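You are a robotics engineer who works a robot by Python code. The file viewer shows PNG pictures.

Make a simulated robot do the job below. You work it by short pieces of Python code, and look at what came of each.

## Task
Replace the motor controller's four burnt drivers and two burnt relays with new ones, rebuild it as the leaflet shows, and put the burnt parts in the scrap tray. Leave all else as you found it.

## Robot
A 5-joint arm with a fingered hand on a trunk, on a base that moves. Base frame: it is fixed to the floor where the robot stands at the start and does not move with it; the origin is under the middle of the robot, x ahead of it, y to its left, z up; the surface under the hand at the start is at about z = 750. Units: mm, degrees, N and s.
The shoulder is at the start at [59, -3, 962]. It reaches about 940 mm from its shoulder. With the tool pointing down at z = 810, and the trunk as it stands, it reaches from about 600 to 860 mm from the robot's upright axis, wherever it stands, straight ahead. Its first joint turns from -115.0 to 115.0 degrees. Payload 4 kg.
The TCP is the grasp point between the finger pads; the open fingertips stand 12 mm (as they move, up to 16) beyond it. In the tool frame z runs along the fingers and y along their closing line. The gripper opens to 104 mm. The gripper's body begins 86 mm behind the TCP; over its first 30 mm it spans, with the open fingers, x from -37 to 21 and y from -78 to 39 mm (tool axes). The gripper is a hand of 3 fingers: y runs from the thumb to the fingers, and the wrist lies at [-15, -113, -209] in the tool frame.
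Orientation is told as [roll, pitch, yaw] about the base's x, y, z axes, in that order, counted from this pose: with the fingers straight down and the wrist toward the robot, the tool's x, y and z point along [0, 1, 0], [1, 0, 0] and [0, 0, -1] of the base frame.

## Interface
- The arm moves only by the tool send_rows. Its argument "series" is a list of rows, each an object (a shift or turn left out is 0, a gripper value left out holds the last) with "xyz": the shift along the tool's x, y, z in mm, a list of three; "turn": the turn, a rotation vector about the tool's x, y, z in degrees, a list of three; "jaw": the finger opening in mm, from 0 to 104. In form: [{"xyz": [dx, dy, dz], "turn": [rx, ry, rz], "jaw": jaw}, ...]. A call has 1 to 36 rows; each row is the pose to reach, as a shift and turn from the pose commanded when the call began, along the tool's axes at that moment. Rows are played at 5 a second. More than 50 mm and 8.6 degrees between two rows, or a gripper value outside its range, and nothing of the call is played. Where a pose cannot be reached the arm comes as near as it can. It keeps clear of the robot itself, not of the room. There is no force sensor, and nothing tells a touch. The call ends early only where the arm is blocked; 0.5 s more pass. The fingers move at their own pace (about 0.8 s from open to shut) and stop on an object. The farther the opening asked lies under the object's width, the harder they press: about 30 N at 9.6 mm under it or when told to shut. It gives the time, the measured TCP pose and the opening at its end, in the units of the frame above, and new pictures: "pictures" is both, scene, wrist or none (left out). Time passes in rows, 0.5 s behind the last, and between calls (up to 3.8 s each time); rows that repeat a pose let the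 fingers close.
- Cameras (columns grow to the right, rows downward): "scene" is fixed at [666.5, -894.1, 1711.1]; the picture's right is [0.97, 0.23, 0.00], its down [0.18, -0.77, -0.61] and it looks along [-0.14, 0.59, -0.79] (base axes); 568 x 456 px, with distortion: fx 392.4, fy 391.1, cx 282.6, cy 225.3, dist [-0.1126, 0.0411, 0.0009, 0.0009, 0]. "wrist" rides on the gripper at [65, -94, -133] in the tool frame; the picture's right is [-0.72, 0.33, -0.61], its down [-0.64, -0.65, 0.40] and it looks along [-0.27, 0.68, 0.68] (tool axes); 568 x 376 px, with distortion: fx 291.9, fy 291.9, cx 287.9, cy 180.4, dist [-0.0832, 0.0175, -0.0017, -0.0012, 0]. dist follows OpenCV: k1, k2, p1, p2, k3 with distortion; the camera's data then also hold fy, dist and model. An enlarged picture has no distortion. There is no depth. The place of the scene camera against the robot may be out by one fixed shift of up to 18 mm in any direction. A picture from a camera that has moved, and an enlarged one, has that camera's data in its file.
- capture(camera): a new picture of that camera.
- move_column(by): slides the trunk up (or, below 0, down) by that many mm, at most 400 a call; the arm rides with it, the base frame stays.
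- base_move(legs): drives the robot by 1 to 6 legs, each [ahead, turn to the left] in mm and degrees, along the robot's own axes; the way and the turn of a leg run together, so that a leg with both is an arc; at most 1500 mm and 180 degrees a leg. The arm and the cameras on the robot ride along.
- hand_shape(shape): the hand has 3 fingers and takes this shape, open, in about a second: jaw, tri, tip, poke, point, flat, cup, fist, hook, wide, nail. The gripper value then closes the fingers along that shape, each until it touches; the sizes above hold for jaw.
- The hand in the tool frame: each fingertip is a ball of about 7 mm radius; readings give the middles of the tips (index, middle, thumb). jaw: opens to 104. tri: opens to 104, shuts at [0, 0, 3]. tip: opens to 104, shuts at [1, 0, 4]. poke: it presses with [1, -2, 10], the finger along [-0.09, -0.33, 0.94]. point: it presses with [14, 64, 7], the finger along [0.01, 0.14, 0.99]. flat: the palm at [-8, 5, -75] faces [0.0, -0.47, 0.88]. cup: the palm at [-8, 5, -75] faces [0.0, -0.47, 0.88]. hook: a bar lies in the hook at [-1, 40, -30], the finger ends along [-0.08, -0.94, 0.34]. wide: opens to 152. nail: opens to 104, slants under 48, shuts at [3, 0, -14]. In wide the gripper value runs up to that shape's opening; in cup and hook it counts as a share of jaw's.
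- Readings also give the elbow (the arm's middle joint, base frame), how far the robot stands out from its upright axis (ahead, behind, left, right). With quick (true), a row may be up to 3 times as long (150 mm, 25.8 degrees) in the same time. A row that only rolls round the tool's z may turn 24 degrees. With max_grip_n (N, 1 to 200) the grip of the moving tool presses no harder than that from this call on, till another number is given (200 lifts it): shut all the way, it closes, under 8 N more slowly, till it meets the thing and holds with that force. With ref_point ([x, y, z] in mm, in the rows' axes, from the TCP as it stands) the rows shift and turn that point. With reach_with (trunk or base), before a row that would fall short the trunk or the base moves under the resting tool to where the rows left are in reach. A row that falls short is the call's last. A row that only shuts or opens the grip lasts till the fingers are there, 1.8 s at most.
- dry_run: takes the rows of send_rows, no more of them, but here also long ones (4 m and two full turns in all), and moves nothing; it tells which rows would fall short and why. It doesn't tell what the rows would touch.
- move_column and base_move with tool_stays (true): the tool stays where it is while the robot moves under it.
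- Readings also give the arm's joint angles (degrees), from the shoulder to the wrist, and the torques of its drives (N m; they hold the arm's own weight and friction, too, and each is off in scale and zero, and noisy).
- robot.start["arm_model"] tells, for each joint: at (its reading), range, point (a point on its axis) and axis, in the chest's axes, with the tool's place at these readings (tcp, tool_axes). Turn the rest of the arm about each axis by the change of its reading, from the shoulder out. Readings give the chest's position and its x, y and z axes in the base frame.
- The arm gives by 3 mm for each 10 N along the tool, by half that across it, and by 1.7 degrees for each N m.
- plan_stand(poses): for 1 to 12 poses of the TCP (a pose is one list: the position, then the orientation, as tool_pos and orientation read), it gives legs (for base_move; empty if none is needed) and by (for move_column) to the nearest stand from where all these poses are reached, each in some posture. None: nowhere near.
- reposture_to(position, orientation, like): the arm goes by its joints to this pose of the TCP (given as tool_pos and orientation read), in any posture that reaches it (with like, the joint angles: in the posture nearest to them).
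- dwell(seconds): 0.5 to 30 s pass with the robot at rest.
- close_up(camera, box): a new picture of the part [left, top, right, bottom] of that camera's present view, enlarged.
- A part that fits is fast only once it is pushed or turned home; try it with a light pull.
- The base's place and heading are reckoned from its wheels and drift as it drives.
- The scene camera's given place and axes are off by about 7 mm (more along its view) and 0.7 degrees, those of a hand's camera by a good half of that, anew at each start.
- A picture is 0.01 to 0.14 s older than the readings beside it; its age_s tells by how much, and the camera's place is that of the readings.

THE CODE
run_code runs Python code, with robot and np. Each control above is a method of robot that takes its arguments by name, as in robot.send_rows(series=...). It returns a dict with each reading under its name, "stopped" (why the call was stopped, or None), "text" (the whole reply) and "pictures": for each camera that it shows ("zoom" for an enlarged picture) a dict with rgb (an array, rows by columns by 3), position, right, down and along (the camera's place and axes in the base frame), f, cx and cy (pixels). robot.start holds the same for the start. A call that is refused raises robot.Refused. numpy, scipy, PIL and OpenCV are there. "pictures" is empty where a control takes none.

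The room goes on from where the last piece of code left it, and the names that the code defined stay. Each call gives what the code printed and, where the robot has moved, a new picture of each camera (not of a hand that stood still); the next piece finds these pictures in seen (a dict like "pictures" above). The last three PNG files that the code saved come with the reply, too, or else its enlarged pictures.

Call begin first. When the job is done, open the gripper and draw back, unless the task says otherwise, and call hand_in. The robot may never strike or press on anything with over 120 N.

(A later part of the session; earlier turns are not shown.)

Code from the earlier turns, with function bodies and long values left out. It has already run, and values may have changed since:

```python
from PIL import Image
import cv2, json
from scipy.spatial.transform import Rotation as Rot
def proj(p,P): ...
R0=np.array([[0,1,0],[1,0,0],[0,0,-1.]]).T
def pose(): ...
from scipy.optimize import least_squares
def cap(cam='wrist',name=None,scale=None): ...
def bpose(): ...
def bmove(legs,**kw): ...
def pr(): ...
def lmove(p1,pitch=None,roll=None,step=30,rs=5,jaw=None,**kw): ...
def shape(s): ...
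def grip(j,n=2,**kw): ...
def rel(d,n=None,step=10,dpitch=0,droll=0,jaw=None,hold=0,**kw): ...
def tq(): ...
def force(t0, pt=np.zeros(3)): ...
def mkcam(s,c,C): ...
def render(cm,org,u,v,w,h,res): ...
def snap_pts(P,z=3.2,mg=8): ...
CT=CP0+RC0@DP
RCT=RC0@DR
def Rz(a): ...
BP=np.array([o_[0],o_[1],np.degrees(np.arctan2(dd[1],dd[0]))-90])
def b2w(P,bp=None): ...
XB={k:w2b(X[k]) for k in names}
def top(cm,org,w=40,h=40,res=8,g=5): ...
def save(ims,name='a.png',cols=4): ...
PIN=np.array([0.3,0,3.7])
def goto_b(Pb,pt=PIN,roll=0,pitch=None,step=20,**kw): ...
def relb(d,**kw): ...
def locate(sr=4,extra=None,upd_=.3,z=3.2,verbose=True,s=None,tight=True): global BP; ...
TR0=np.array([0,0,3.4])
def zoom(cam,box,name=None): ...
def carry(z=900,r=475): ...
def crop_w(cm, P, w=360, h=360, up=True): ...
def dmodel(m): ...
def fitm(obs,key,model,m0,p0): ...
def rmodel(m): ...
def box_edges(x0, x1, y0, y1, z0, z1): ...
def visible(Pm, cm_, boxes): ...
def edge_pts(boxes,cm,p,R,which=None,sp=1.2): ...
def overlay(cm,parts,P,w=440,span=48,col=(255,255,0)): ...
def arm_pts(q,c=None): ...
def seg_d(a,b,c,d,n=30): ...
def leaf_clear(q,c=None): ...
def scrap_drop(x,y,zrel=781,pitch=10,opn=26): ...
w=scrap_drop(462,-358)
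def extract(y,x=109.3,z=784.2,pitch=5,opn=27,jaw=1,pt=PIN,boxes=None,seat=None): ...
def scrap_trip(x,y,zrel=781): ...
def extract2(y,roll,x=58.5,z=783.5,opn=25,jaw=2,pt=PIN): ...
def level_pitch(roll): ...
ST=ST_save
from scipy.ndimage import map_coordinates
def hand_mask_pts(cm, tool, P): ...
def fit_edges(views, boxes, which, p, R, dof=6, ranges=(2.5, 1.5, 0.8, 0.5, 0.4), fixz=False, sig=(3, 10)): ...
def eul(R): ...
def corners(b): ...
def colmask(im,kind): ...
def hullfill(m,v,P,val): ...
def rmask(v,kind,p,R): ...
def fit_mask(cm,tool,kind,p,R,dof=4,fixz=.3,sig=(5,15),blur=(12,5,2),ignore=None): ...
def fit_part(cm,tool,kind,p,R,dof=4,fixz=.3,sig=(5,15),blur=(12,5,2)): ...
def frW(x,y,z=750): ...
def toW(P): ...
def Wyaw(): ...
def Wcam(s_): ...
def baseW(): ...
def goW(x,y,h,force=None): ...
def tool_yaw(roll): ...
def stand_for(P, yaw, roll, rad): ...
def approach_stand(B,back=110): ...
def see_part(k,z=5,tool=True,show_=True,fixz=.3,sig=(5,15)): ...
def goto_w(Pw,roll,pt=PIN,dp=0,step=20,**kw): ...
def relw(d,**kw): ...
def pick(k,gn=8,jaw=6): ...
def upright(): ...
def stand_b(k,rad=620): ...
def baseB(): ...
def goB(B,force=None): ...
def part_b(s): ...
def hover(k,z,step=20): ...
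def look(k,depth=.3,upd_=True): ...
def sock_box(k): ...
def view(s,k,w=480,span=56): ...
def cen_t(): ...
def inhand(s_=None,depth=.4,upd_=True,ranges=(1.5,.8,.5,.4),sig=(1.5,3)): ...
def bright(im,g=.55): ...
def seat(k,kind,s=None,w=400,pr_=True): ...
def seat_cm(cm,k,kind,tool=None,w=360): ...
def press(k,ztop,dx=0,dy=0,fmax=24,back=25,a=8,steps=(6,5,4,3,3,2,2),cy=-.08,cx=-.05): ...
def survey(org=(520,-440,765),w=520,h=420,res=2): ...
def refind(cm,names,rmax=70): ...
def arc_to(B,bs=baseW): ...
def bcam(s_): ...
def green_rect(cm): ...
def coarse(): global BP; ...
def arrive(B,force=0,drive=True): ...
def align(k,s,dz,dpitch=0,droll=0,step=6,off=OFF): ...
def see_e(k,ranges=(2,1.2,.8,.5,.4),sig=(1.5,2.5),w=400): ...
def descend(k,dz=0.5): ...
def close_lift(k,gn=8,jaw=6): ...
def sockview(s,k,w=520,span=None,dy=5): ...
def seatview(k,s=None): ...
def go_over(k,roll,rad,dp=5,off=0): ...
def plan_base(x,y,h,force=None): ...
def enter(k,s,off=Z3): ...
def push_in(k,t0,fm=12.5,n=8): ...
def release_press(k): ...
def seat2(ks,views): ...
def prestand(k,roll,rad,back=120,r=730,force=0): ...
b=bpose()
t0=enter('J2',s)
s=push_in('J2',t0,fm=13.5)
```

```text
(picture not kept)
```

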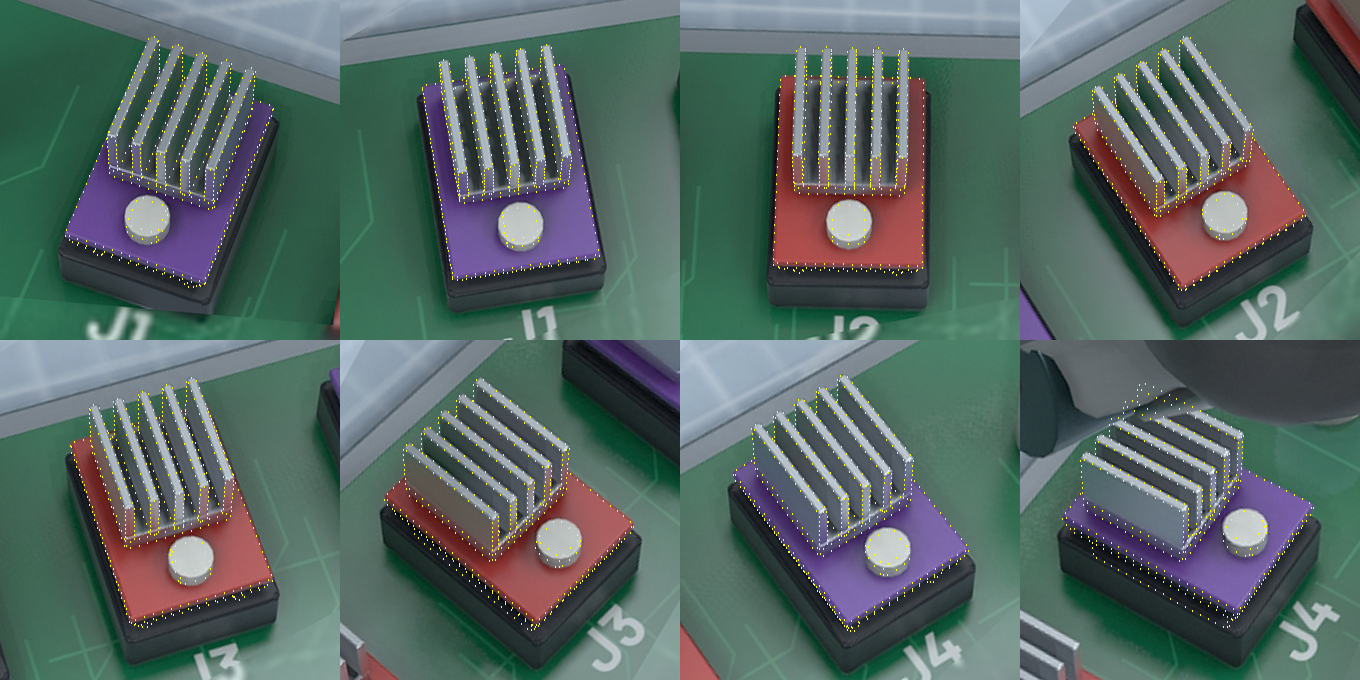

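```python
relb([-60,30,45],step=20);shape('tri');grip(64,1);carry(950)
goW(-330,60,-10,force=0)
b=bpose();lmove(np.r_[b[:2],0]+Rz(b[2])@np.array([520,0,950]),-30,0)
w=cap('wrist');save([w['rgb']])
```

```text
base W [-321.7   52.3  -10.6]
Traceback (most recent call last):
  File "code217", line 3, in <module>
    b=bpose();lmove(np.r_[b[:2],0]+Rz(b[2])@np.array([520,0,950]),-30,0)
              ~~~~~^^^^^^^^^^^^^^^^^^^^^^^^^^^^^^^^^^^^^^^^^^^^^^^^^^^^^
  File "code19", line 18, in lmove
    if not ok: raise Exception('no ik %s'%qe)
               ^^^^^^^^^^^^^^^^^^^^^^^^^^^^^^
Exception: no ik [  1.8  20.8 148.7 -56.4   0. ]
at 1778 s; pictures: scene, wrist
```

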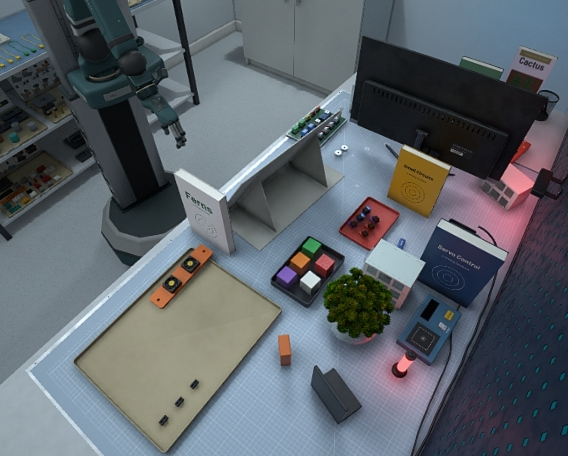

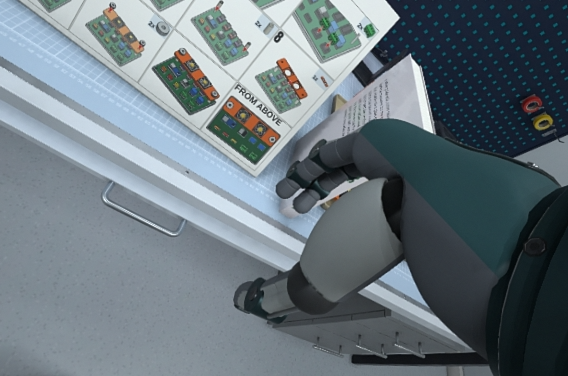

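```python
ims=[]
for box in ([190,75,310,175],[135,30,245,125],[240,25,345,120],[70,0,175,85],[170,0,280,80]):
    z=zoom('wrist',box);im=Image.fromarray(z['rgb']).rotate(45,expand=True,resample=Image.BICUBIC);ims.append(np.array(im.resize((520,520))))
save(ims,cols=3)
```

```text
at 1778 s; pictures: t.png, a.png
```

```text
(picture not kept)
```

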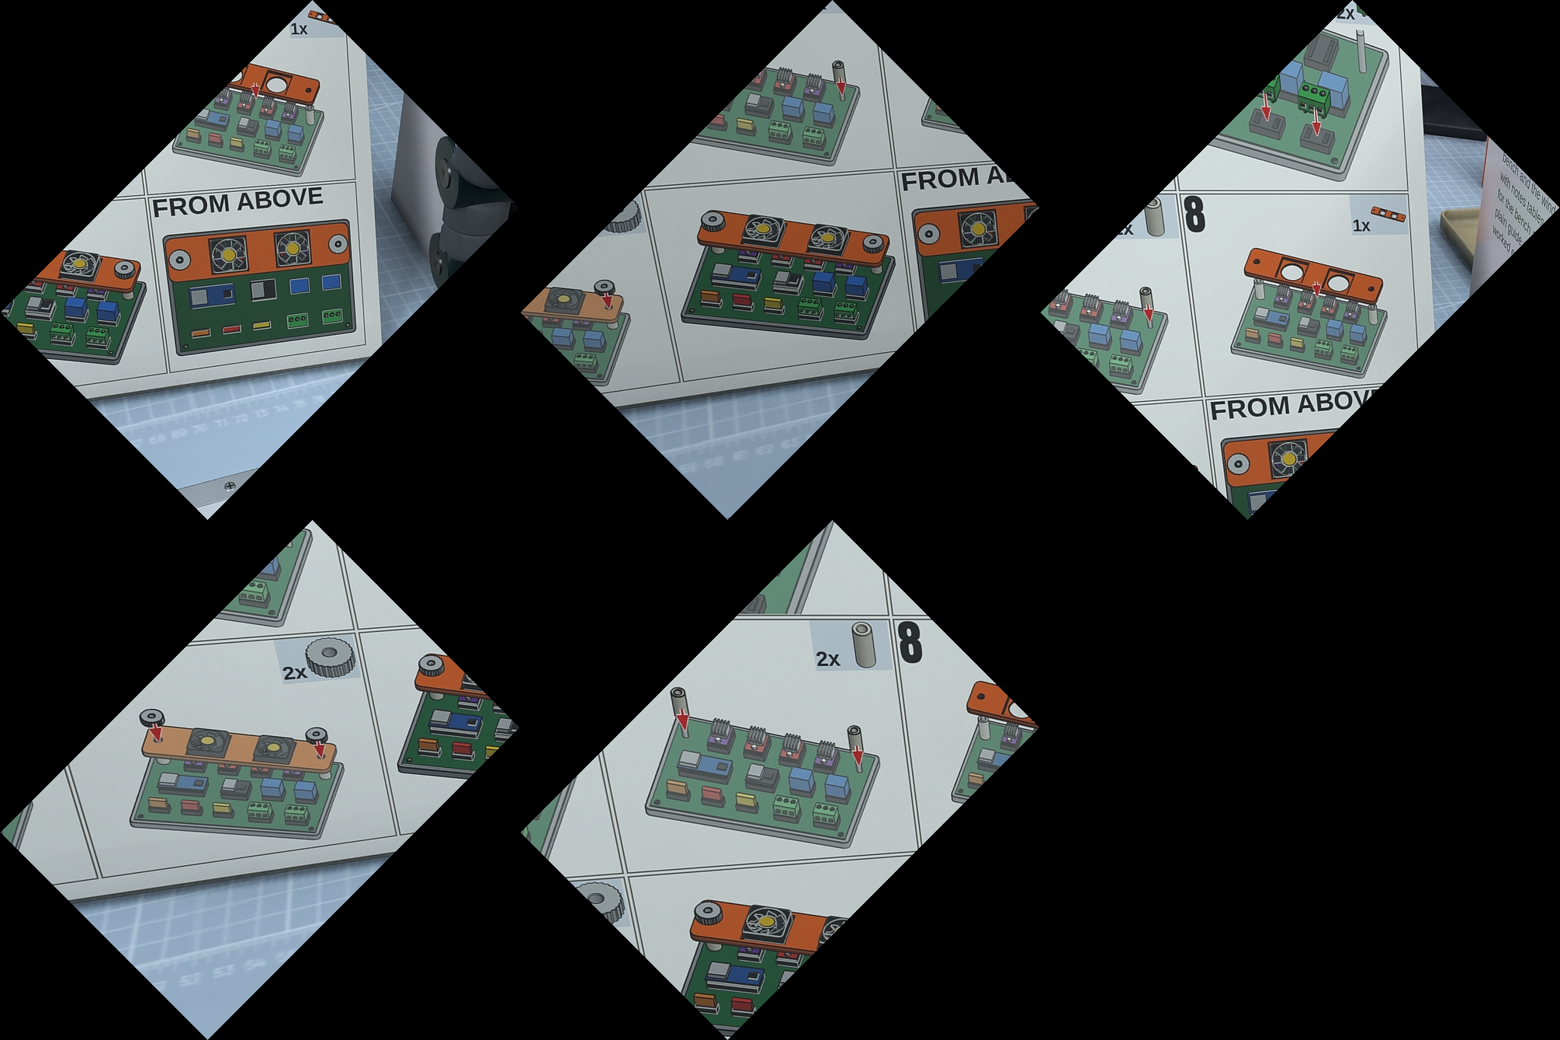

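```python
carry(1010);goW(-300,-310,0,force=0)
b=bpose();lmove(np.r_[b[:2],0]+Rz(b[2])@np.array([700,-90,1010]),8,0)
s_=snap_pts(np.array([frW(416+dx,-290+dy,765) for dx in (-50,50) for dy in (-130,0,130)]),z=2.4,mg=10);cmB=Wcam(s_)
save([top(cmB,np.array([420,-290,766.]),400,260,3,g=20)]);print(TR0,ST['fingertips'],ST['gripper_width'])
```

```text
base W [-294.6 -314.    -0.7]
[0.  0.  3.4] [[8.8, 39.0, 3.7], [-9.1, 39.5, 4.0], [0.2, -40.2, 2.6]] 64.7
at 1790 s; pictures: scene, wrist, t.png, a.png
```

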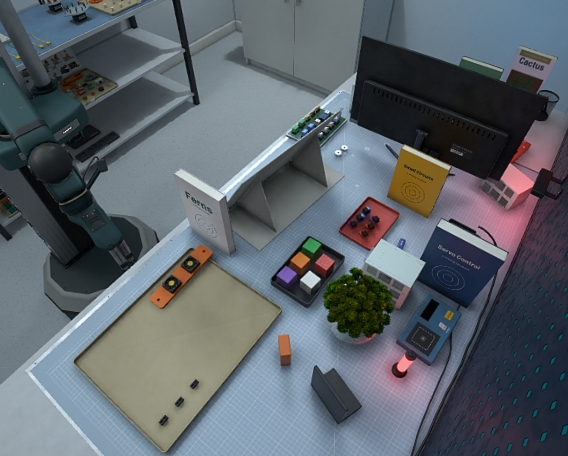

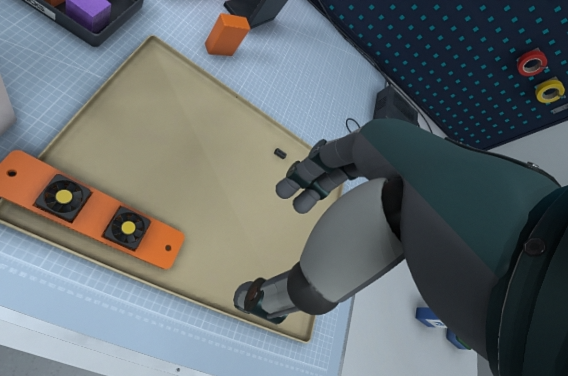

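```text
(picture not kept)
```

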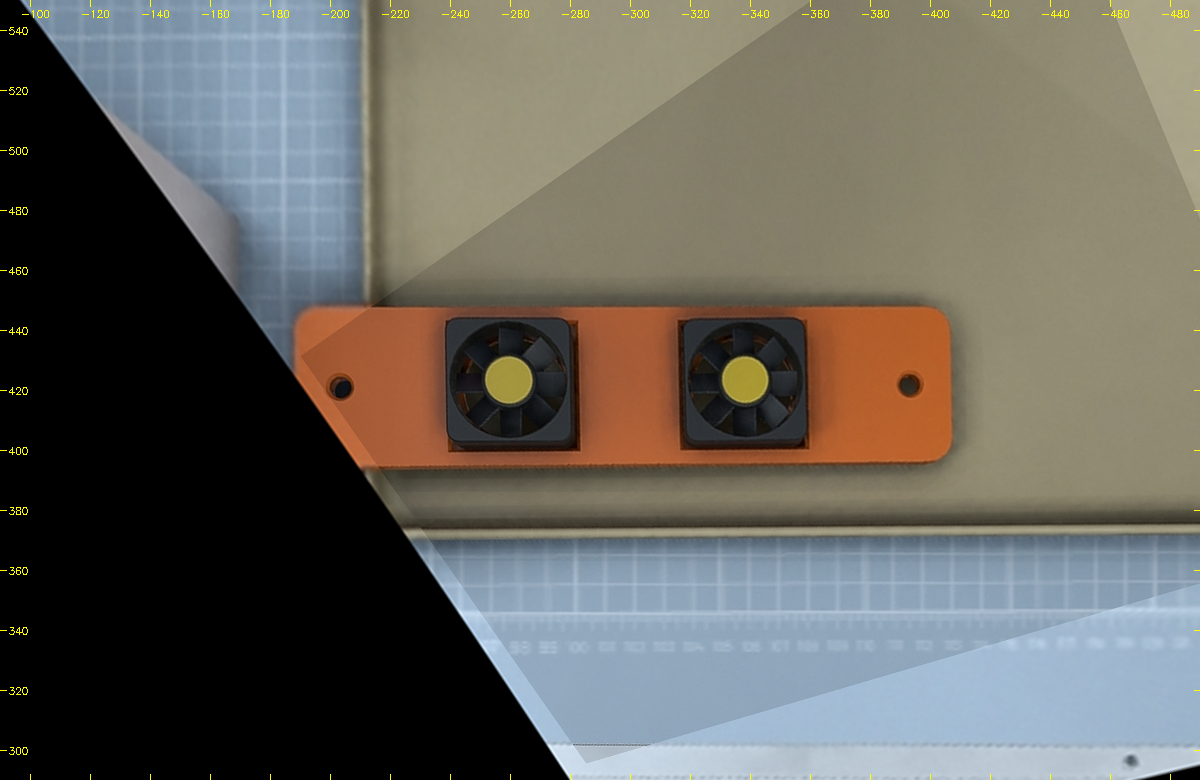

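```python
BBOX=[(-26,26,-108,108,0,8),(-20,20,18,58,8,14),(-20,20,-58,-18,8,14)]
def holes(cm,p,R,show=None):
    out=[]
    for y in (93.8,-93.8):
        o=p+R@np.array([0,y,8.]);im=render(cm,o,-R[:,1],R[:,0],24,24,12);f=cv2.GaussianBlur(im.astype('f4'),(0,0),1.2)
        g=np.sqrt(f+4);gx=np.stack([cv2.Sobel(g[...,c],cv2.CV_32F,1,0) for c in range(3)],-1);gy=np.stack([cv2.Sobel(g[...,c],cv2.CV_32F,0,1) for c in range(3)],-1)
        best=(-1e9,);th=np.radians(np.arange(0,360,6));c_,s_=np.cos(th),np.sin(th)
        def sc(x,y_,r):
            X=143.5+12*(x+r*c_);Y=143.5+12*(y_+r*s_);a=map_coordinates(gx[...,0],[Y,X],order=1,mode='nearest')*c_+map_coordinates(gy[...,0],[Y,X],order=1,mode='nearest')*s_;return np.sqrt(np.clip(a,0,None)).mean()
        G=np.arange(-5,5.1,.4);best=max((sc(x,y_,HR),x,y_) for x in G for y_ in G)
        G=np.arange(-.4,.41,.08);best=max((sc(best[1]+x,best[2]+y_,r),best[1]+x,best[2]+y_,r) for x in G for y_ in G for r in (HR-.15,HR,HR+.15))
        out.append((-best[2],y-best[1],best[3],best[0]))
        if show is not None:
            im=bright(im,.7);cv2.circle(im,(int(round(143.5+12*best[1])),int(round(143.5+12*best[2]))),int(12*best[3]),(255,255,0),1);cv2.drawMarker(im,(144,144),(0,255,255),0,8);show.append(im)
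    return np.array(out)
HR=4.1
Rb0=Rot.from_euler('xyz',[2.7,0,.15],degrees=True).as_matrix()
pB,RB,q_=fit_edges([(cmB,None)],BBOX,(0,),[421.5,-298,758],Rb0,6,ranges=(3,2,1,.6,.5),sig=(3,2));print(pB,eul(RB),q_)
ims=[overlay(cmB,[(BBOX,pB,RB)],pB,w=860,span=260)[0]];hs=[];print(np.round(holes(cmB,pB,RB,hs),2).tolist());save(ims);save(hs,'b.png')
```

```text
[ 421.6 -299.5  760.2] [ 3.2 -7.6  0.5] (838, 0.97)
[[0.12, 94.8, 4.1, 1.55], [-0.04, -94.0, 3.95, 1.51]]
at 1790 s; pictures: a.png, b.png
```

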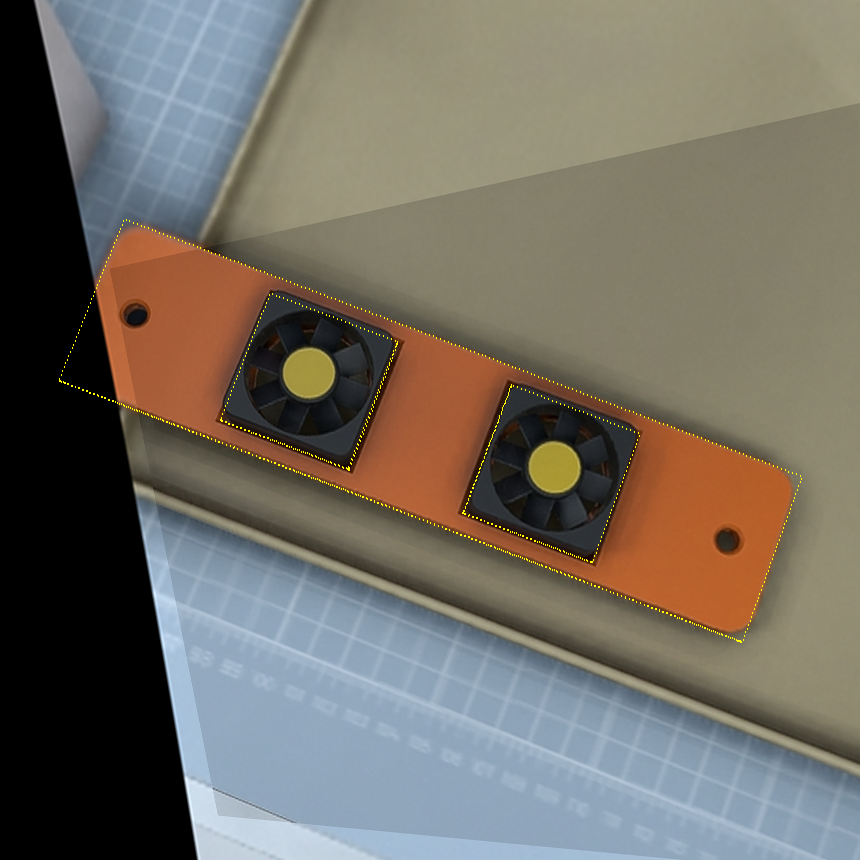

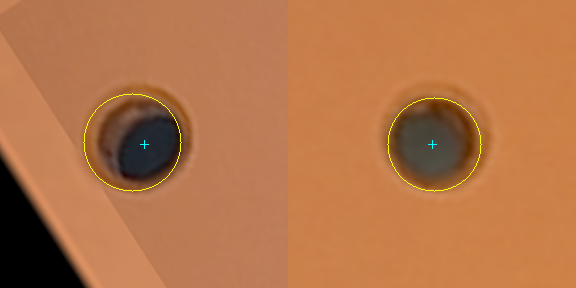

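```python
pB=np.array([421.3,-298.5,758.5]);RB=Rot.from_euler('xyz',[2.8,0,.2],degrees=True).as_matrix()
carry(1010);B=stand_for(pB,.2,4.5,640);print(B);arc_to(B)
goto_w(pB+[-20,-60,240],4.5,pt=TR0,jaw=60);goto_w(pB+[0,-20,150],4.5,pt=TR0);goto_w(pB+[0,0,70],4.5,pt=TR0)
def bsnap(pw,Rw):  # pose given in the robot's frame
    return snap_pts(np.array([pw+Rw@np.array([x,y,8.]) for x in (-26,26) for y in (-108,-60,0,60,108)]),z=3.2,mg=8)
def wtool(cm,s_):
    C=np.stack([cm['right'],cm['down'],cm['along']],1);Rt=C@RCT.T;return (cm['position']-Rt@CT,Rt,s_['tips'])
s_=bsnap(frW(*pB),Rz(Wyaw())@RB);cmB=Wcam(s_);tl=wtool(cmB,s_);print(tl[0],eul(tl[1]@R0.T))
save([top(cmB,np.array([420,-290,766.]),330,160,4,g=20)])
```

```text
[-216.1 -359.     3.8]
base [-215.2 -360.5    3.8] wanted [-216.1 -359.     3.8]
[ 420.7 -299.4  832.1] [ 2.9  0.2 -0.1]
at 1804 s; pictures: scene, wrist, t.png, a.png
```

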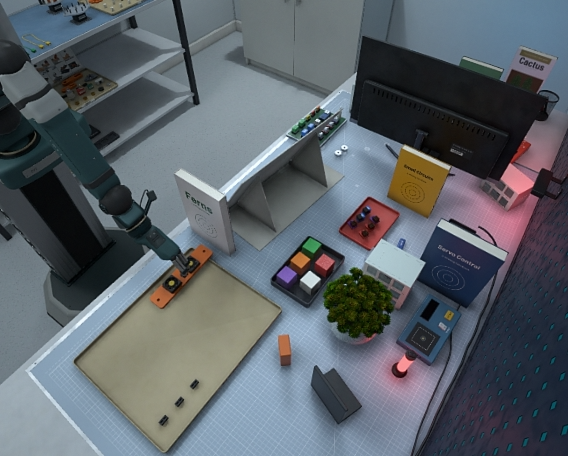

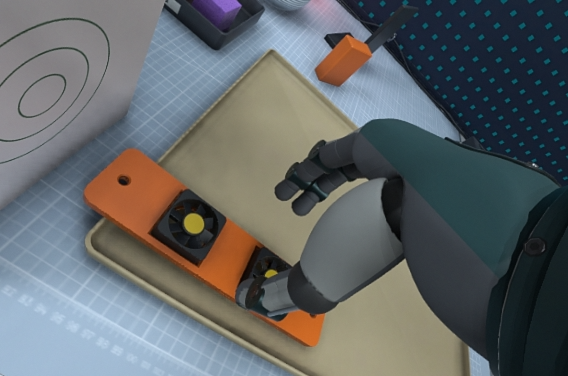

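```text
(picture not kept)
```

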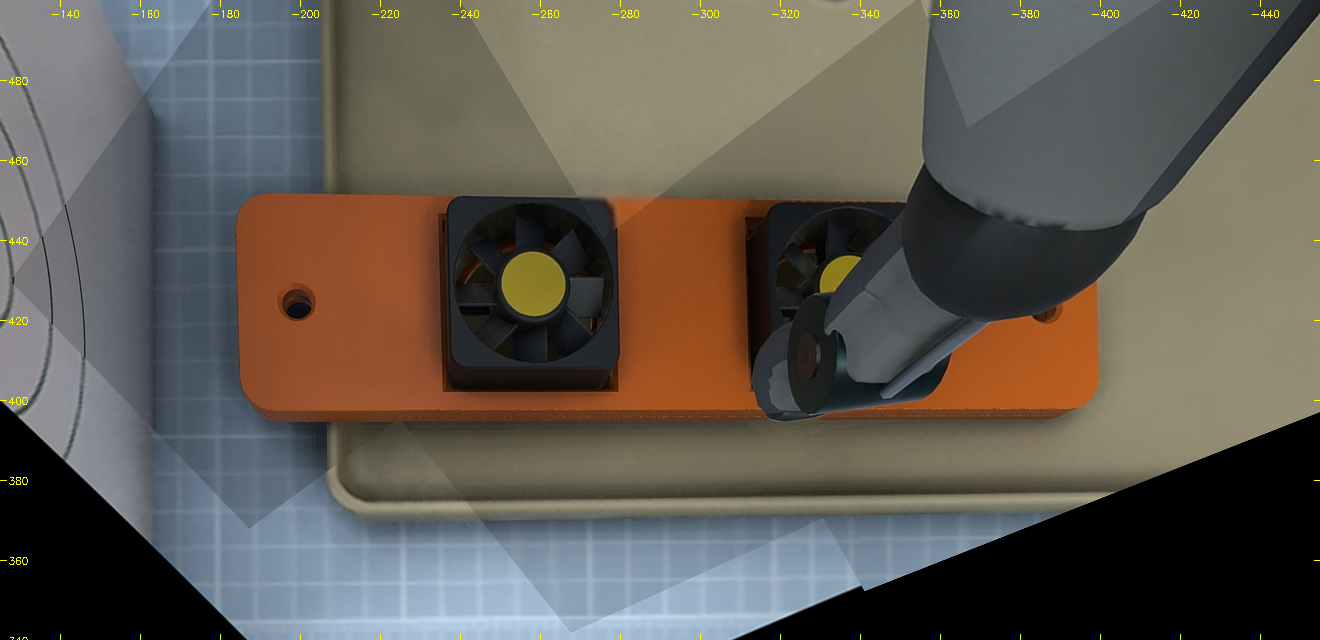

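```python
def bridge_E(cm,p,R,L=108,Wd=26,rc=8,rh=4.6):
    c=R.T@(cm['position']-p);E=[]
    for y in np.arange(-L+rc,L-rc+.1,2.):
        E.append((-Wd,y,8,0,1,0))
        if c[0]<-Wd:E.append((-Wd,y,0,0,1,0))
        E.append((Wd,y,8,0,1,0))
    for x in np.arange(-Wd+rc,Wd-rc+.1,1.):
        for sy in (1,-1):
            E.append((x,sy*L,8,1,0,0))
            if sy*c[1]>L:E.append((x,sy*L,0,1,0,0))
    for y in (93.8,-93.8):
        for t in np.radians(np.arange(0,360,8)):E.append((rh*np.cos(t),y+rh*np.sin(t),8,-np.sin(t),np.cos(t),0))
    E=np.array(E,float);return E[visible(E[:,:3],c,[(-21,21,17,59,8.1,15.5),(-21,21,-59,-17,8.1,15.5)])]
def orange(cm,P):
    uv=proj(cm,P);u=np.clip(uv.round().astype(int),0,[cm['rgb'].shape[1]-1,cm['rgb'].shape[0]-1]);c=cm['rgb'][u[:,1],u[:,0]].astype(float);return (c[:,0]-c[:,2])/(c.sum(1)+10)>.22
def fit_bridge(cm,p,R,sg=(3,3,2,1,.5,1.5),ranges=(3,2,1.2,.7,.5),**kw):
    p0,R0_=np.array(p,float),R.copy();x=np.zeros(6);sg=np.array(sg,float)
    def ps(x): return p0+x[:3],Rot.from_rotvec(np.radians(x[3:])).as_matrix()@R0_
    im=np.sqrt(cv2.GaussianBlur(cm['rgb'].astype('f4'),(0,0),.9)+4)
    for rg in ranges:
        p,R=ps(x);E=bridge_E(cm,p,R,**kw);hole=(abs(abs(E[:,1])-93.8)<6)&(abs(E[:,0])<6)
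        I=E[:,:3].copy();end=(E[:,3]==1)&~hole;I[~hole&~end,0]*=(26-rg-1.5)/26;I[end,1]*=(108-rg-1.5)/108;I[:,2]=8
        cy=np.sign(E[hole,1])*93.8;I[hole,0]*=1.6;I[hole,1]=cy+(I[hole,1]-cy)*1.6
        k=orange(cm,I@R.T+p);E=E[k];hole=hole[k];P=E[:,:3]@R.T+p
        uv=proj(cm,P);t=proj(cm,P+.1*E[:,3:6]@R.T)-uv;t/=np.linalg.norm(t,axis=1)[:,None]+1e-9;n=np.stack([-t[:,1],t[:,0]],1)
        sc=cm['f']/np.linalg.norm(P-cm['position'],axis=1);m=sc.mean();o=np.arange(-rg*m-2,rg*m+2.01,.5);prof=0
        for s_ in (-2,0,2):
            Q=uv[:,None]+o[None,:,None]*n[:,None]+s_*t[:,None];prof=prof+np.stack([map_coordinates(im[...,c],[Q[...,1],Q[...,0]],order=1,mode='nearest') for c in range(3)],-1)/3
        d=prof[:,4:]-prof[:,:-4];ch=d-d.mean(-1,keepdims=True);g=np.sqrt(3*(ch**2).sum(-1)+.5*(d**2).sum(-1));oo=o[2:-2]
        j=(g*np.exp(-.5*(oo/(rg*m))**2)).argmax(1);gm=g[np.arange(len(g)),j];k=(gm>.35)&(j>0)&(j<len(oo)-1)
        if rg>1.3:k&=~hole
        M,tg,nn,w,s2_=E[k,:3],(uv+oo[j][:,None]*n)[k],n[k],np.minimum(gm[k]/1.5,1)**.5,sc[k]
        def f(x):
            p,R=ps(x);return np.r_[((proj(cm,M@R.T+p)-tg)*nn).sum(1)/s2_*w/max(.2,rg/4),x/sg*3]
        def loss(zz):
            rho=np.stack([np.log1p(zz),1/(1+zz),-1/(1+zz)**2]);rho[0,-6:]=zz[-6:];rho[1,-6:]=1;rho[2,-6:]=0;return rho
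        so=least_squares(f,x,loss=loss);x=so.x
    r=so.fun[:-6];p,R=ps(x);return p,R,(len(r),round(float((abs(r)<1.5).mean()),2),int(hole[k].sum()))
def bshow(cm,p,R,w=360,**kw):
    ims=[]
    for y in (93.8,0,-93.8):
        im,v=overlay(cm,[],p+R@np.array([0,y,6.]),w=w,span=70);im=bright(im,.75)
        for q in proj(v,bridge_E(cm,p,R,**kw)[:,:3]@R.T+p):
            if 0<=q[0]<w-1 and 0<=q[1]<w-1: im[int(round(q[1])),int(round(q[0]))]=(0,255,255)
        ims.append(im)
    return ims
p1,R1,q_=fit_bridge(cmB,[422,-293.5,758.5],RB,sg=(3,3,1.5,1,.2,1.5));print(p1,eul(R1),q_);save(bshow(cmB,p1,R1,w=480))
```

```text
[ 422.7 -294.   760.6] [ 3.4 -0.1  1.3] (328, 0.98, 63)
at 1804 s; pictures: a.png
```

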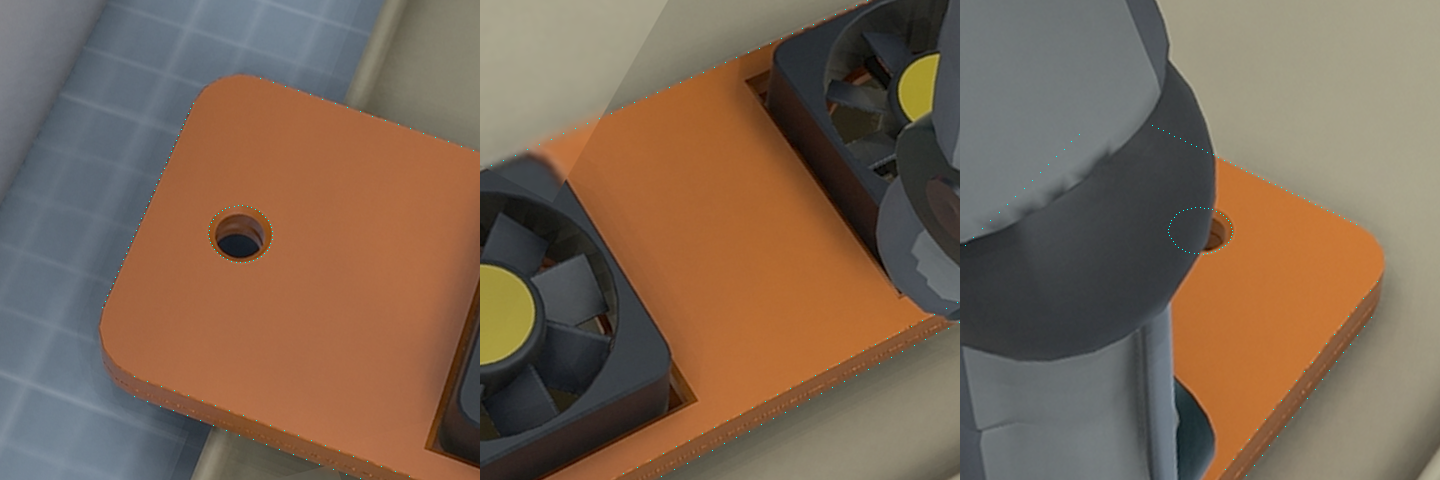

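```python
pB,RB=p1,R1
def bsee(sg=(3,3,1.5,1,.2,1.5),ranges=(3,2,1.2,.7,.5)):
    global pB,RB
    s_=bsnap(frW(*pB),Rz(Wyaw())@RB);cm=Wcam(s_);tl=wtool(cm,s_);p,R,q_=fit_bridge(cm,pB,RB,sg,ranges)
    if q_[1]>.8:pB,RB=p,R
    e=pB+RB@[0,0,3.]-(tl[0]+tl[1]@TR0);print(np.round(p,2).tolist(),eul(R),q_,'e',np.round(e,2).tolist(),'tool',eul(tl[1]@R0.T));return dict(cm=cm,tool=tl,e=e)
goto_w(pB+[0,0,35],3.7,pt=TR0,jaw=58,step=12);v=bsee();t0=tq()
relw(v['e']+[0,0,14],step=7,hold=1);v=bsee();print(force(t0,TR0),ST['gripper_width'],ST['fingertips']);save(bshow(v['cm'],pB,RB,w=420))
```

```text
[422.11, -294.15, 760.06] [ 3.4 -0.2  1.4] (359, 0.94, 86) e [-0.34, 0.17, -32.82] tool [ 2.3 -0.1  1.1]
[422.42, -292.75, 759.94] [ 3.4 -0.2  1.3] (362, 0.95, 85) e [-0.72, 0.15, -14.18] tool [ 2.3 -0.1  1. ]
[ 0.3 -0.8 -0.1] 58.6 [[8.4, 37.1, 4.3], [-9.7, 35.9, 3.8], [-0.5, -36.7, 2.8]]
at 1806 s; pictures: scene, wrist, t.png, a.png
```

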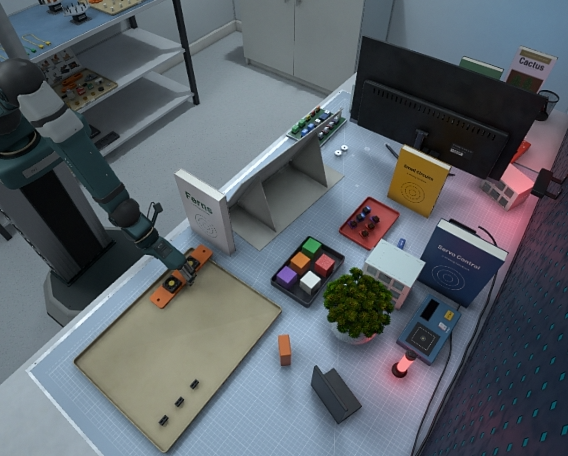

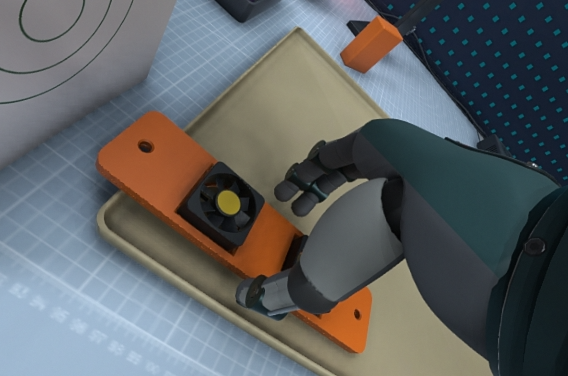

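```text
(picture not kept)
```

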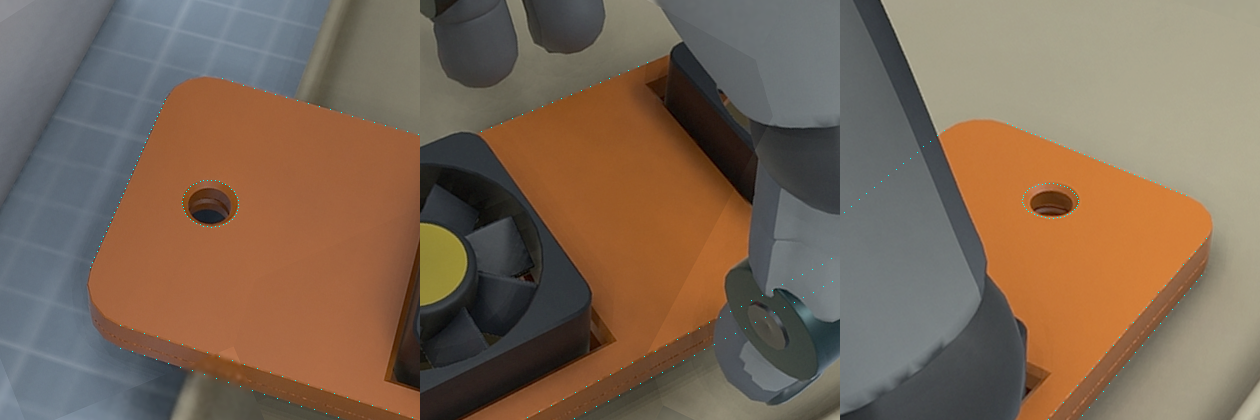

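```python
relw(v['e']*[.8,1,0]+[0,0,-8],step=4,hold=1);print(force(t0,TR0))
v=bsee();relw(v['e']+[0,0,-.3],step=3,hold=1);print(force(t0,TR0));v=bsee();print(ST['fingertips']);save(bshow(v['cm'],pB,RB,w=420))
```

```text
[ 0.1 -0.8  0.1]
[422.5, -294.3, 760.02] [ 3.3 -0.2  1.3] (354, 0.95, 84) e [0.26, 0.25, -5.8] tool [ 2.2 -0.1  1.1]
[-0.4 -0.6 -0.3]
[422.97, -293.0, 759.46] [ 3.4 -0.3  1.3] (359, 0.95, 86) e [-0.05, -0.04, -0.27] tool [ 2.3 -0.2  1. ]
[[8.4, 37.1, 4.3], [-9.7, 35.9, 3.8], [-0.5, -36.7, 2.8]]
at 1808 s; pictures: scene, wrist, t.png, a.png
```

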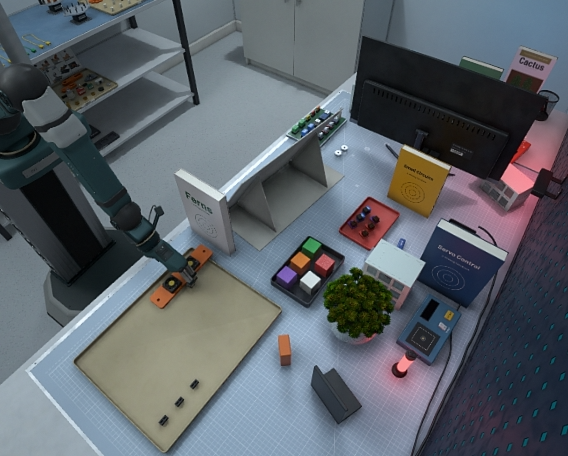

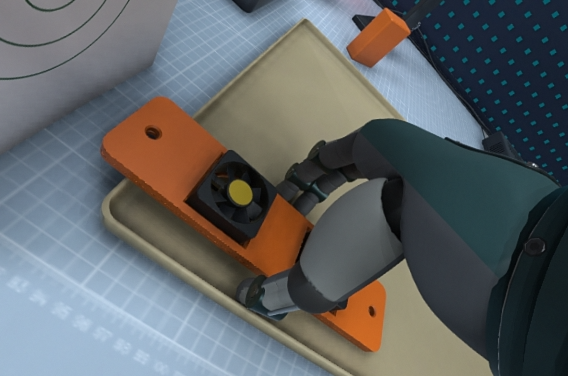

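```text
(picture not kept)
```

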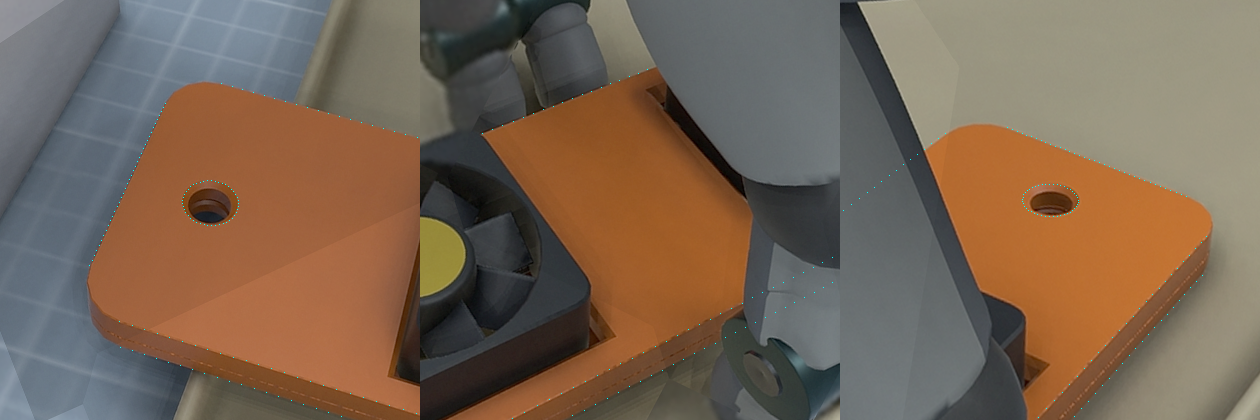

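```python
rel([0,0,-.7],hold=1);t0=tq();grip(45.5,8,max_grip_n=15);print(force(t0,TR0),ST['gripper_width'],ST['fingertips']);v=bsee()
pt_,Rt=v['tool'][:2];BH=dict(p=Rt.T@(pB-pt_),R=Rt.T@RB)
def bhand(s_=None,sg=(2,2,2,2,2,2),ranges=(2,1.2,.7,.5),show=True):
    if s_ is None: p,R=pose();s_=bsnap(p+R@BH['p'],R@BH['R'])
    Q=BH['R'].T;cm=mkcam(s_,Q@(CT-BH['p']),Q@RCT);p,R,q_=fit_bridge(cm,np.zeros(3),np.eye(3),sg,ranges)
    ims=bshow(cm,p,R,w=400) if show else None
    if q_[1]>.75: BH['p']=BH['p']+BH['R']@p;BH['R']=BH['R']@R
    print('  bridge in hand: shift',np.round(p,2).tolist(),eul(R),q_,'p',np.round(BH['p'],1).tolist(),'rel',eul(R0@BH['R']),'w',ST['gripper_width']);return ims
rel([0,0,6],step=2,hold=1);print(force(t0,TR0));save(bhand(ranges=(3,2,1.2,.7,.5)))
```

```text
[-0.6  0.8  0.7] 47.6 [[8.8, 31.4, 4.3], [-9.3, 31.5, 4.2], [0.8, -31.5, 2.9]]
[424.02, -293.25, 759.89] [ 3.2 -0.2  1.2] (161, 0.93, 25) e [3.76, 0.26, 0.21] tool [ 2.3 -0.3  1. ]
[-1.1  0.6  4.2]
  bridge in hand: shift [-0.35, -0.02, -0.04] [-0.1  0.4 -0.2] (155, 0.93, 22) p [0.2, 3.4, 6.3] rel [0.9 0.4 0.1] w 47.2
at 1812 s; pictures: scene, wrist, t.png, a.png
```

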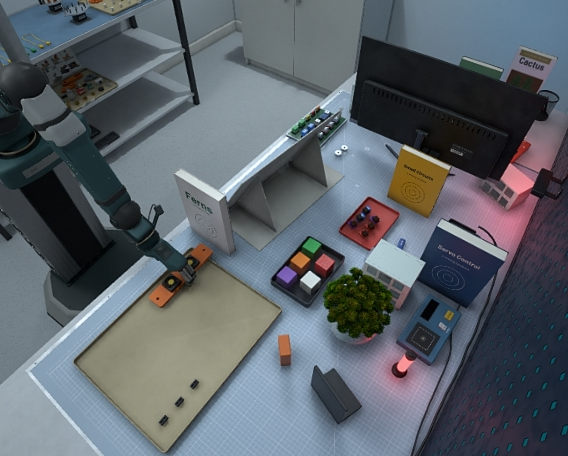

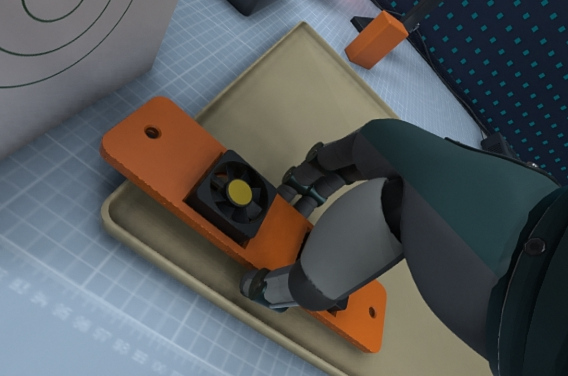

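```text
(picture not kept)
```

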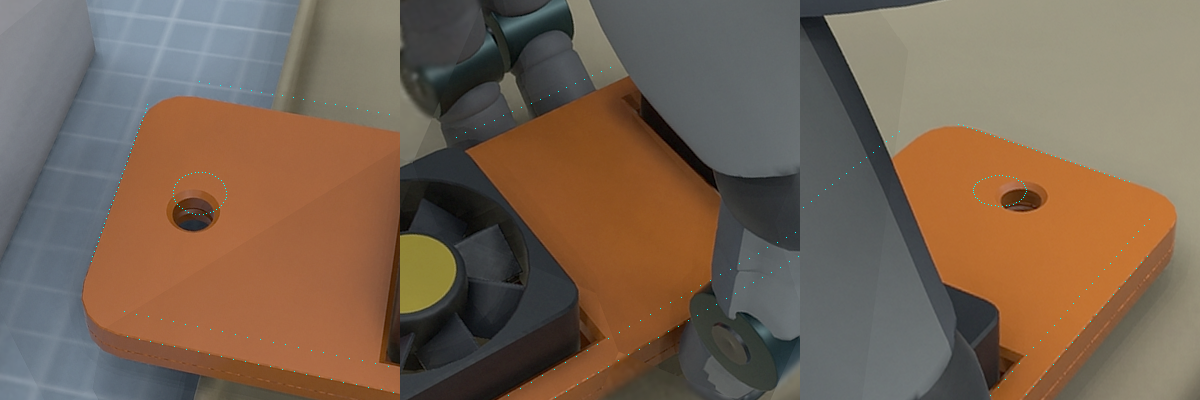

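```python
BH['p']=np.array([0.1,0,6.4]);save(bhand(ranges=(3,2,1.2,.7,.5)));print(ST['fingertips'])
```

```text
bridge in hand: shift [-0.51, 0.31, 0.04] [-0.2 -0.6 -0.1] (356, 0.95, 86) p [0.4, -0.5, 6.4] rel [ 0.7 -0.1 -0.1] w 47.2
[[8.8, 31.4, 4.3], [-9.3, 31.5, 4.2], [0.8, -31.5, 2.9]]
at 1812 s; pictures: t.png, a.png
```

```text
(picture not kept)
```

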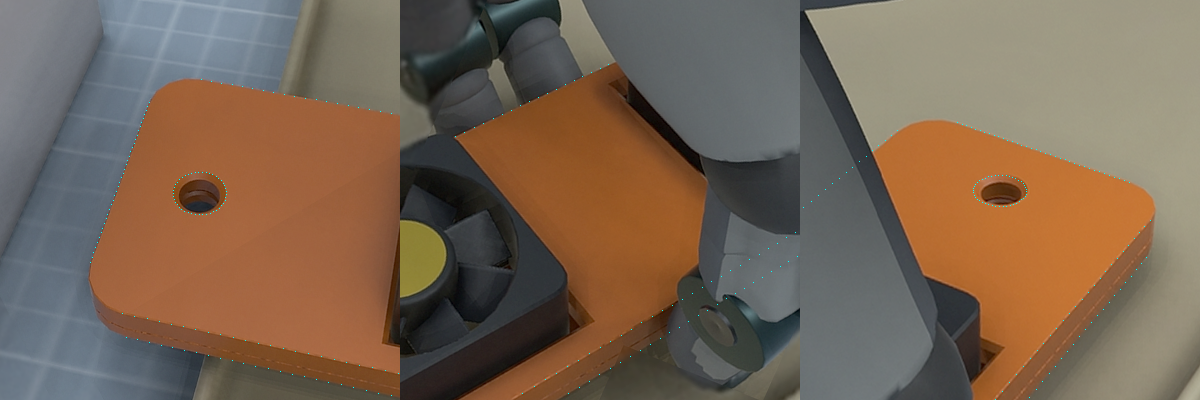

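```python
relw([0,-8,30],step=8);relw([0,-60,50],step=12);bhand(show=False)
b=bpose();lmove(np.r_[b[:2],0]+Rz(b[2])@np.array([490,-50,900]),0,-1,step=18);bmove([[-130,0]])
b=bpose();lmove(np.r_[b[:2],0]+Rz(b[2])@np.array([480,15,920]),0,-1,step=18);bhand(show=False)
goB(np.array([-560,-15,0.]),0);bhand(show=False)
```

```text
bridge in hand: shift [-0.08, -0.24, -0.13] [-0.5  0.7 -0.2] (354, 0.96, 84) p [0.2, -0.6, 6.5] rel [ 0.2  0.5 -0.2] w 47.2
  bridge in hand: shift [-0.15, 0.01, -0.35] [-0.6 -0.3 -0.1] (357, 0.96, 85) p [0.2, -0.7, 6.8] rel [-0.4  0.2 -0.3] w 47.4
base b [-533.7  -14.7   -0.7] wanted [-560.  -15.    0.]
  bridge in hand: shift [0.4, 0.41, -0.1] [ 1.5 -0.4 -0.7] (355, 0.96, 83) p [0.6, -0.3, 6.9] rel [ 1.1 -0.2 -1. ] w 47.4
at 1833 s; pictures: scene, wrist, t.png
```

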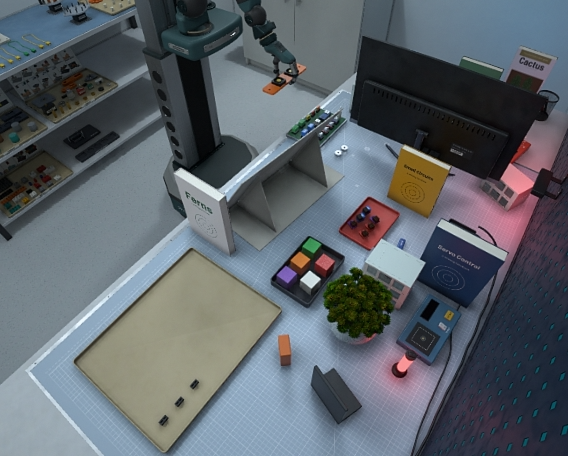

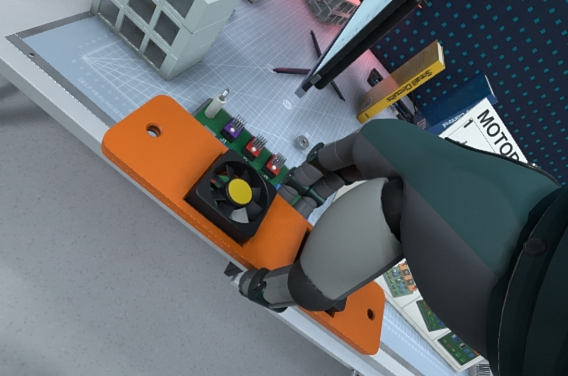

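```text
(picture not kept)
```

```python
s_=snap_pts(np.array([b2w([x,y,770]) for x in (100,160) for y in (-60,100)]),z=2.4);cm=bcam(s_)
save([top(cm,np.array([130,0,764.3]),300,200,3,g=20)]);print(list(XB.items()))
```

```text
[('5A', array([  4.4,  80.1, 764.3])), ('10A', array([  4.4,  44. , 764.4])), ('20A', array([  4.7,   8.3, 764.4])), ('IN', array([  0.7, -35.8, 764.4])), ('OUT', array([  0.5, -79.7, 764.4])), ('CPU', array([ 40.9,  62. , 764.3])), ('RF', array([ 40.7,   2.5, 764.3])), ('K1', array([ 44.1, -41.8, 764.4])), ('K2', array([ 44.1, -81.6, 764.3])), ('sL', array([ -0. ,  98.8, 765.4])), ('sR', array([ -0. , -98.8, 765.4])), ('cCPU', array([ 57.9,  77.1, 784.3])), ('cRF', array([ 57.8,   8.3, 784.4])), ('chip', array([ 58.4,  44.1, 778.4])), ('tIN', array([ 16. , -35.7, 790.2])), ('tOUT', array([ 15.9, -79.6, 790.4])), ('J1', array([ 86. ,  57.5, 764.4])), ('J2', array([ 86. ,  19.5, 764.4])), ('J3', array([ 86. , -18.5, 764.4])), ('J4', array([ 86. , -56.5, 764.4]))]
at 1833 s; pictures: t.png, a.png
```

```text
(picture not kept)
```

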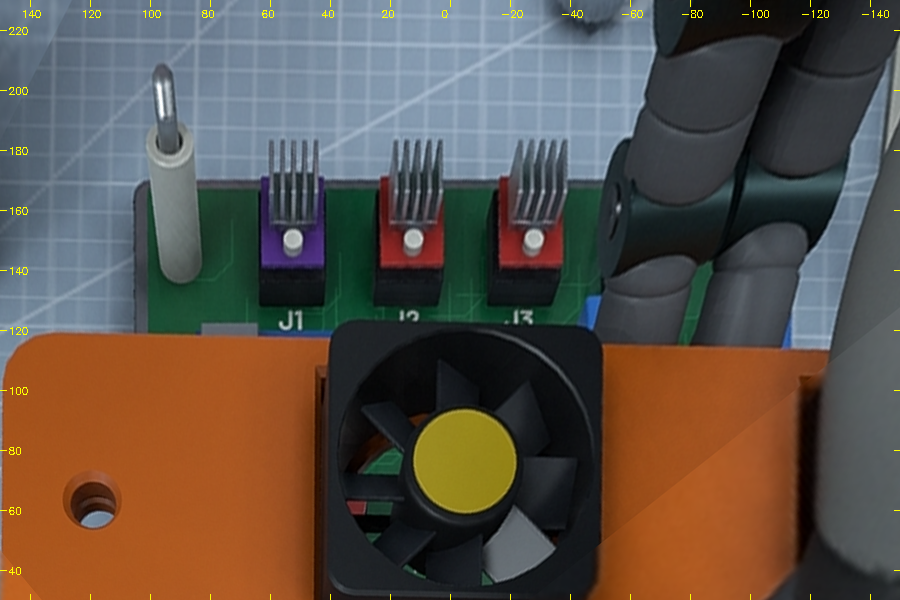

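```python
BP[:2]=b2w([37,-4.5,0])[:2];print(baseB());arc_to(np.array([-520,-15,0.]),baseB)
goto_b([70,0,880],TR0,roll=-1,step=18);s=locate(sr=10,upd_=1,tight=False);s=locate(sr=4,upd_=1,tight=False);print(baseB(),s['e'])
```

```text
[-570.7  -10.2   -0.7]
base [-517.5  -18.9   -0.1] wanted [-520.  -15.    0.]
loc n=16/16 med 0.29 tool_b [70.15, 0.26, 883.36] rpy [-0.49, 0.08, 0.91] BP_T [603.2 533.8] 8.56
loc n=16/16 med 0.29 tool_b [70.17, 0.28, 883.36] rpy [-0.49, 0.1, 0.91] BP_T [603.2 533.8] 8.56
[-517.6  -15.9   -0.5] {'5A': np.float64(0.4), '10A': np.float64(0.1), '20A': np.float64(0.4), 'IN': np.float64(0.8), 'CPU': np.float64(0.4), 'RF': np.float64(0.2), 'K1': np.float64(0.2), 'K2': np.float64(0.1), 'sL': np.float64(0.5), 'cCPU': np.float64(0.8), 'cRF': np.float64(0.2), 'chip': np.float64(0.4), 'tIN': np.float64(0.7), 'J1': np.float64(0.1), 'J2': np.float64(0.0), 'J3': np.float64(0.1)}
at 1837 s; pictures: scene, wrist, t.png
```

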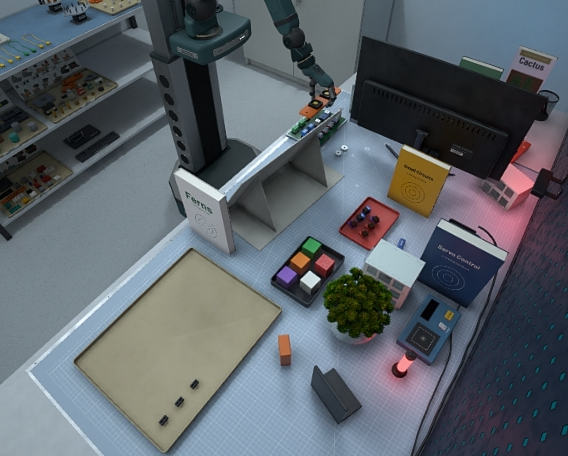

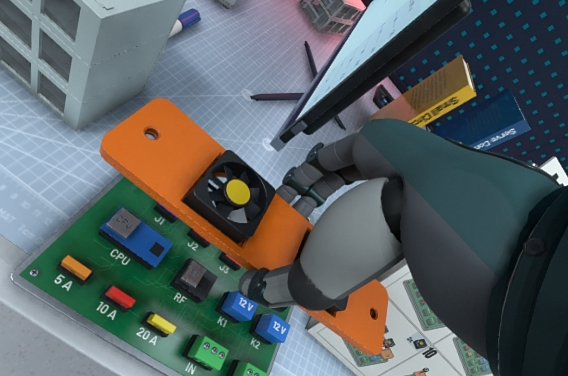

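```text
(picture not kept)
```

```python
def blook(show=True):
    s=locate(verbose=False,upd_=.3);ims=bhand(show=show);pt_,Rt=s['tool'];p=pt_+Rt@BH['p'];R=Rt@BH['R']
    hL=p+R@[0,93.8,0]-[105,93.8,817.7];hR=p+R@[0,-93.8,0]-[105,-93.8,817.7]
    print('  centre',np.round(p-[105,0,800.3],2).tolist(),eul(R),'L',np.round(hL,2).tolist(),'R',np.round(hR,2).tolist(),'n',sum(v<3 for v in s['e'].values()),'roll',pr()[1])
    s['bp']=(p,R);return s,ims
goto_b([105,0,850],BH['p'],roll=-1,step=12);s,ims=blook(False)
goto_b([105,0,828],BH['p'],roll=-1,step=8);s,ims=blook();save(ims)
```

```text
bridge in hand: shift [0.05, 0.46, -0.53] [ 0.6 -1.1 -0. ] (96, 0.67, 6) p [0.6, -0.3, 6.9] rel [ 1.1 -0.2 -1. ] w 47.1
  centre [-2.35, -1.18, 50.72] [ 0.6 -0.2 -0.1] L [-2.11, -1.18, 34.34] R [-2.59, -1.17, 32.3] n 12 roll -0.9
  bridge in hand: shift [-0.49, -0.44, -0.01] [-0.7  0.3  0.6] (356, 0.99, 84) p [0.2, -0.8, 7.0] rel [ 0.5  0.1 -0.4] w 47.9
  centre [-1.25, 0.7, 27.27] [0.  0.1 0.6] L [-2.17, 0.69, 9.9] R [-0.32, 0.7, 9.85] n 12 roll -0.8
at 1839 s; pictures: scene, wrist, t.png, a.png
```

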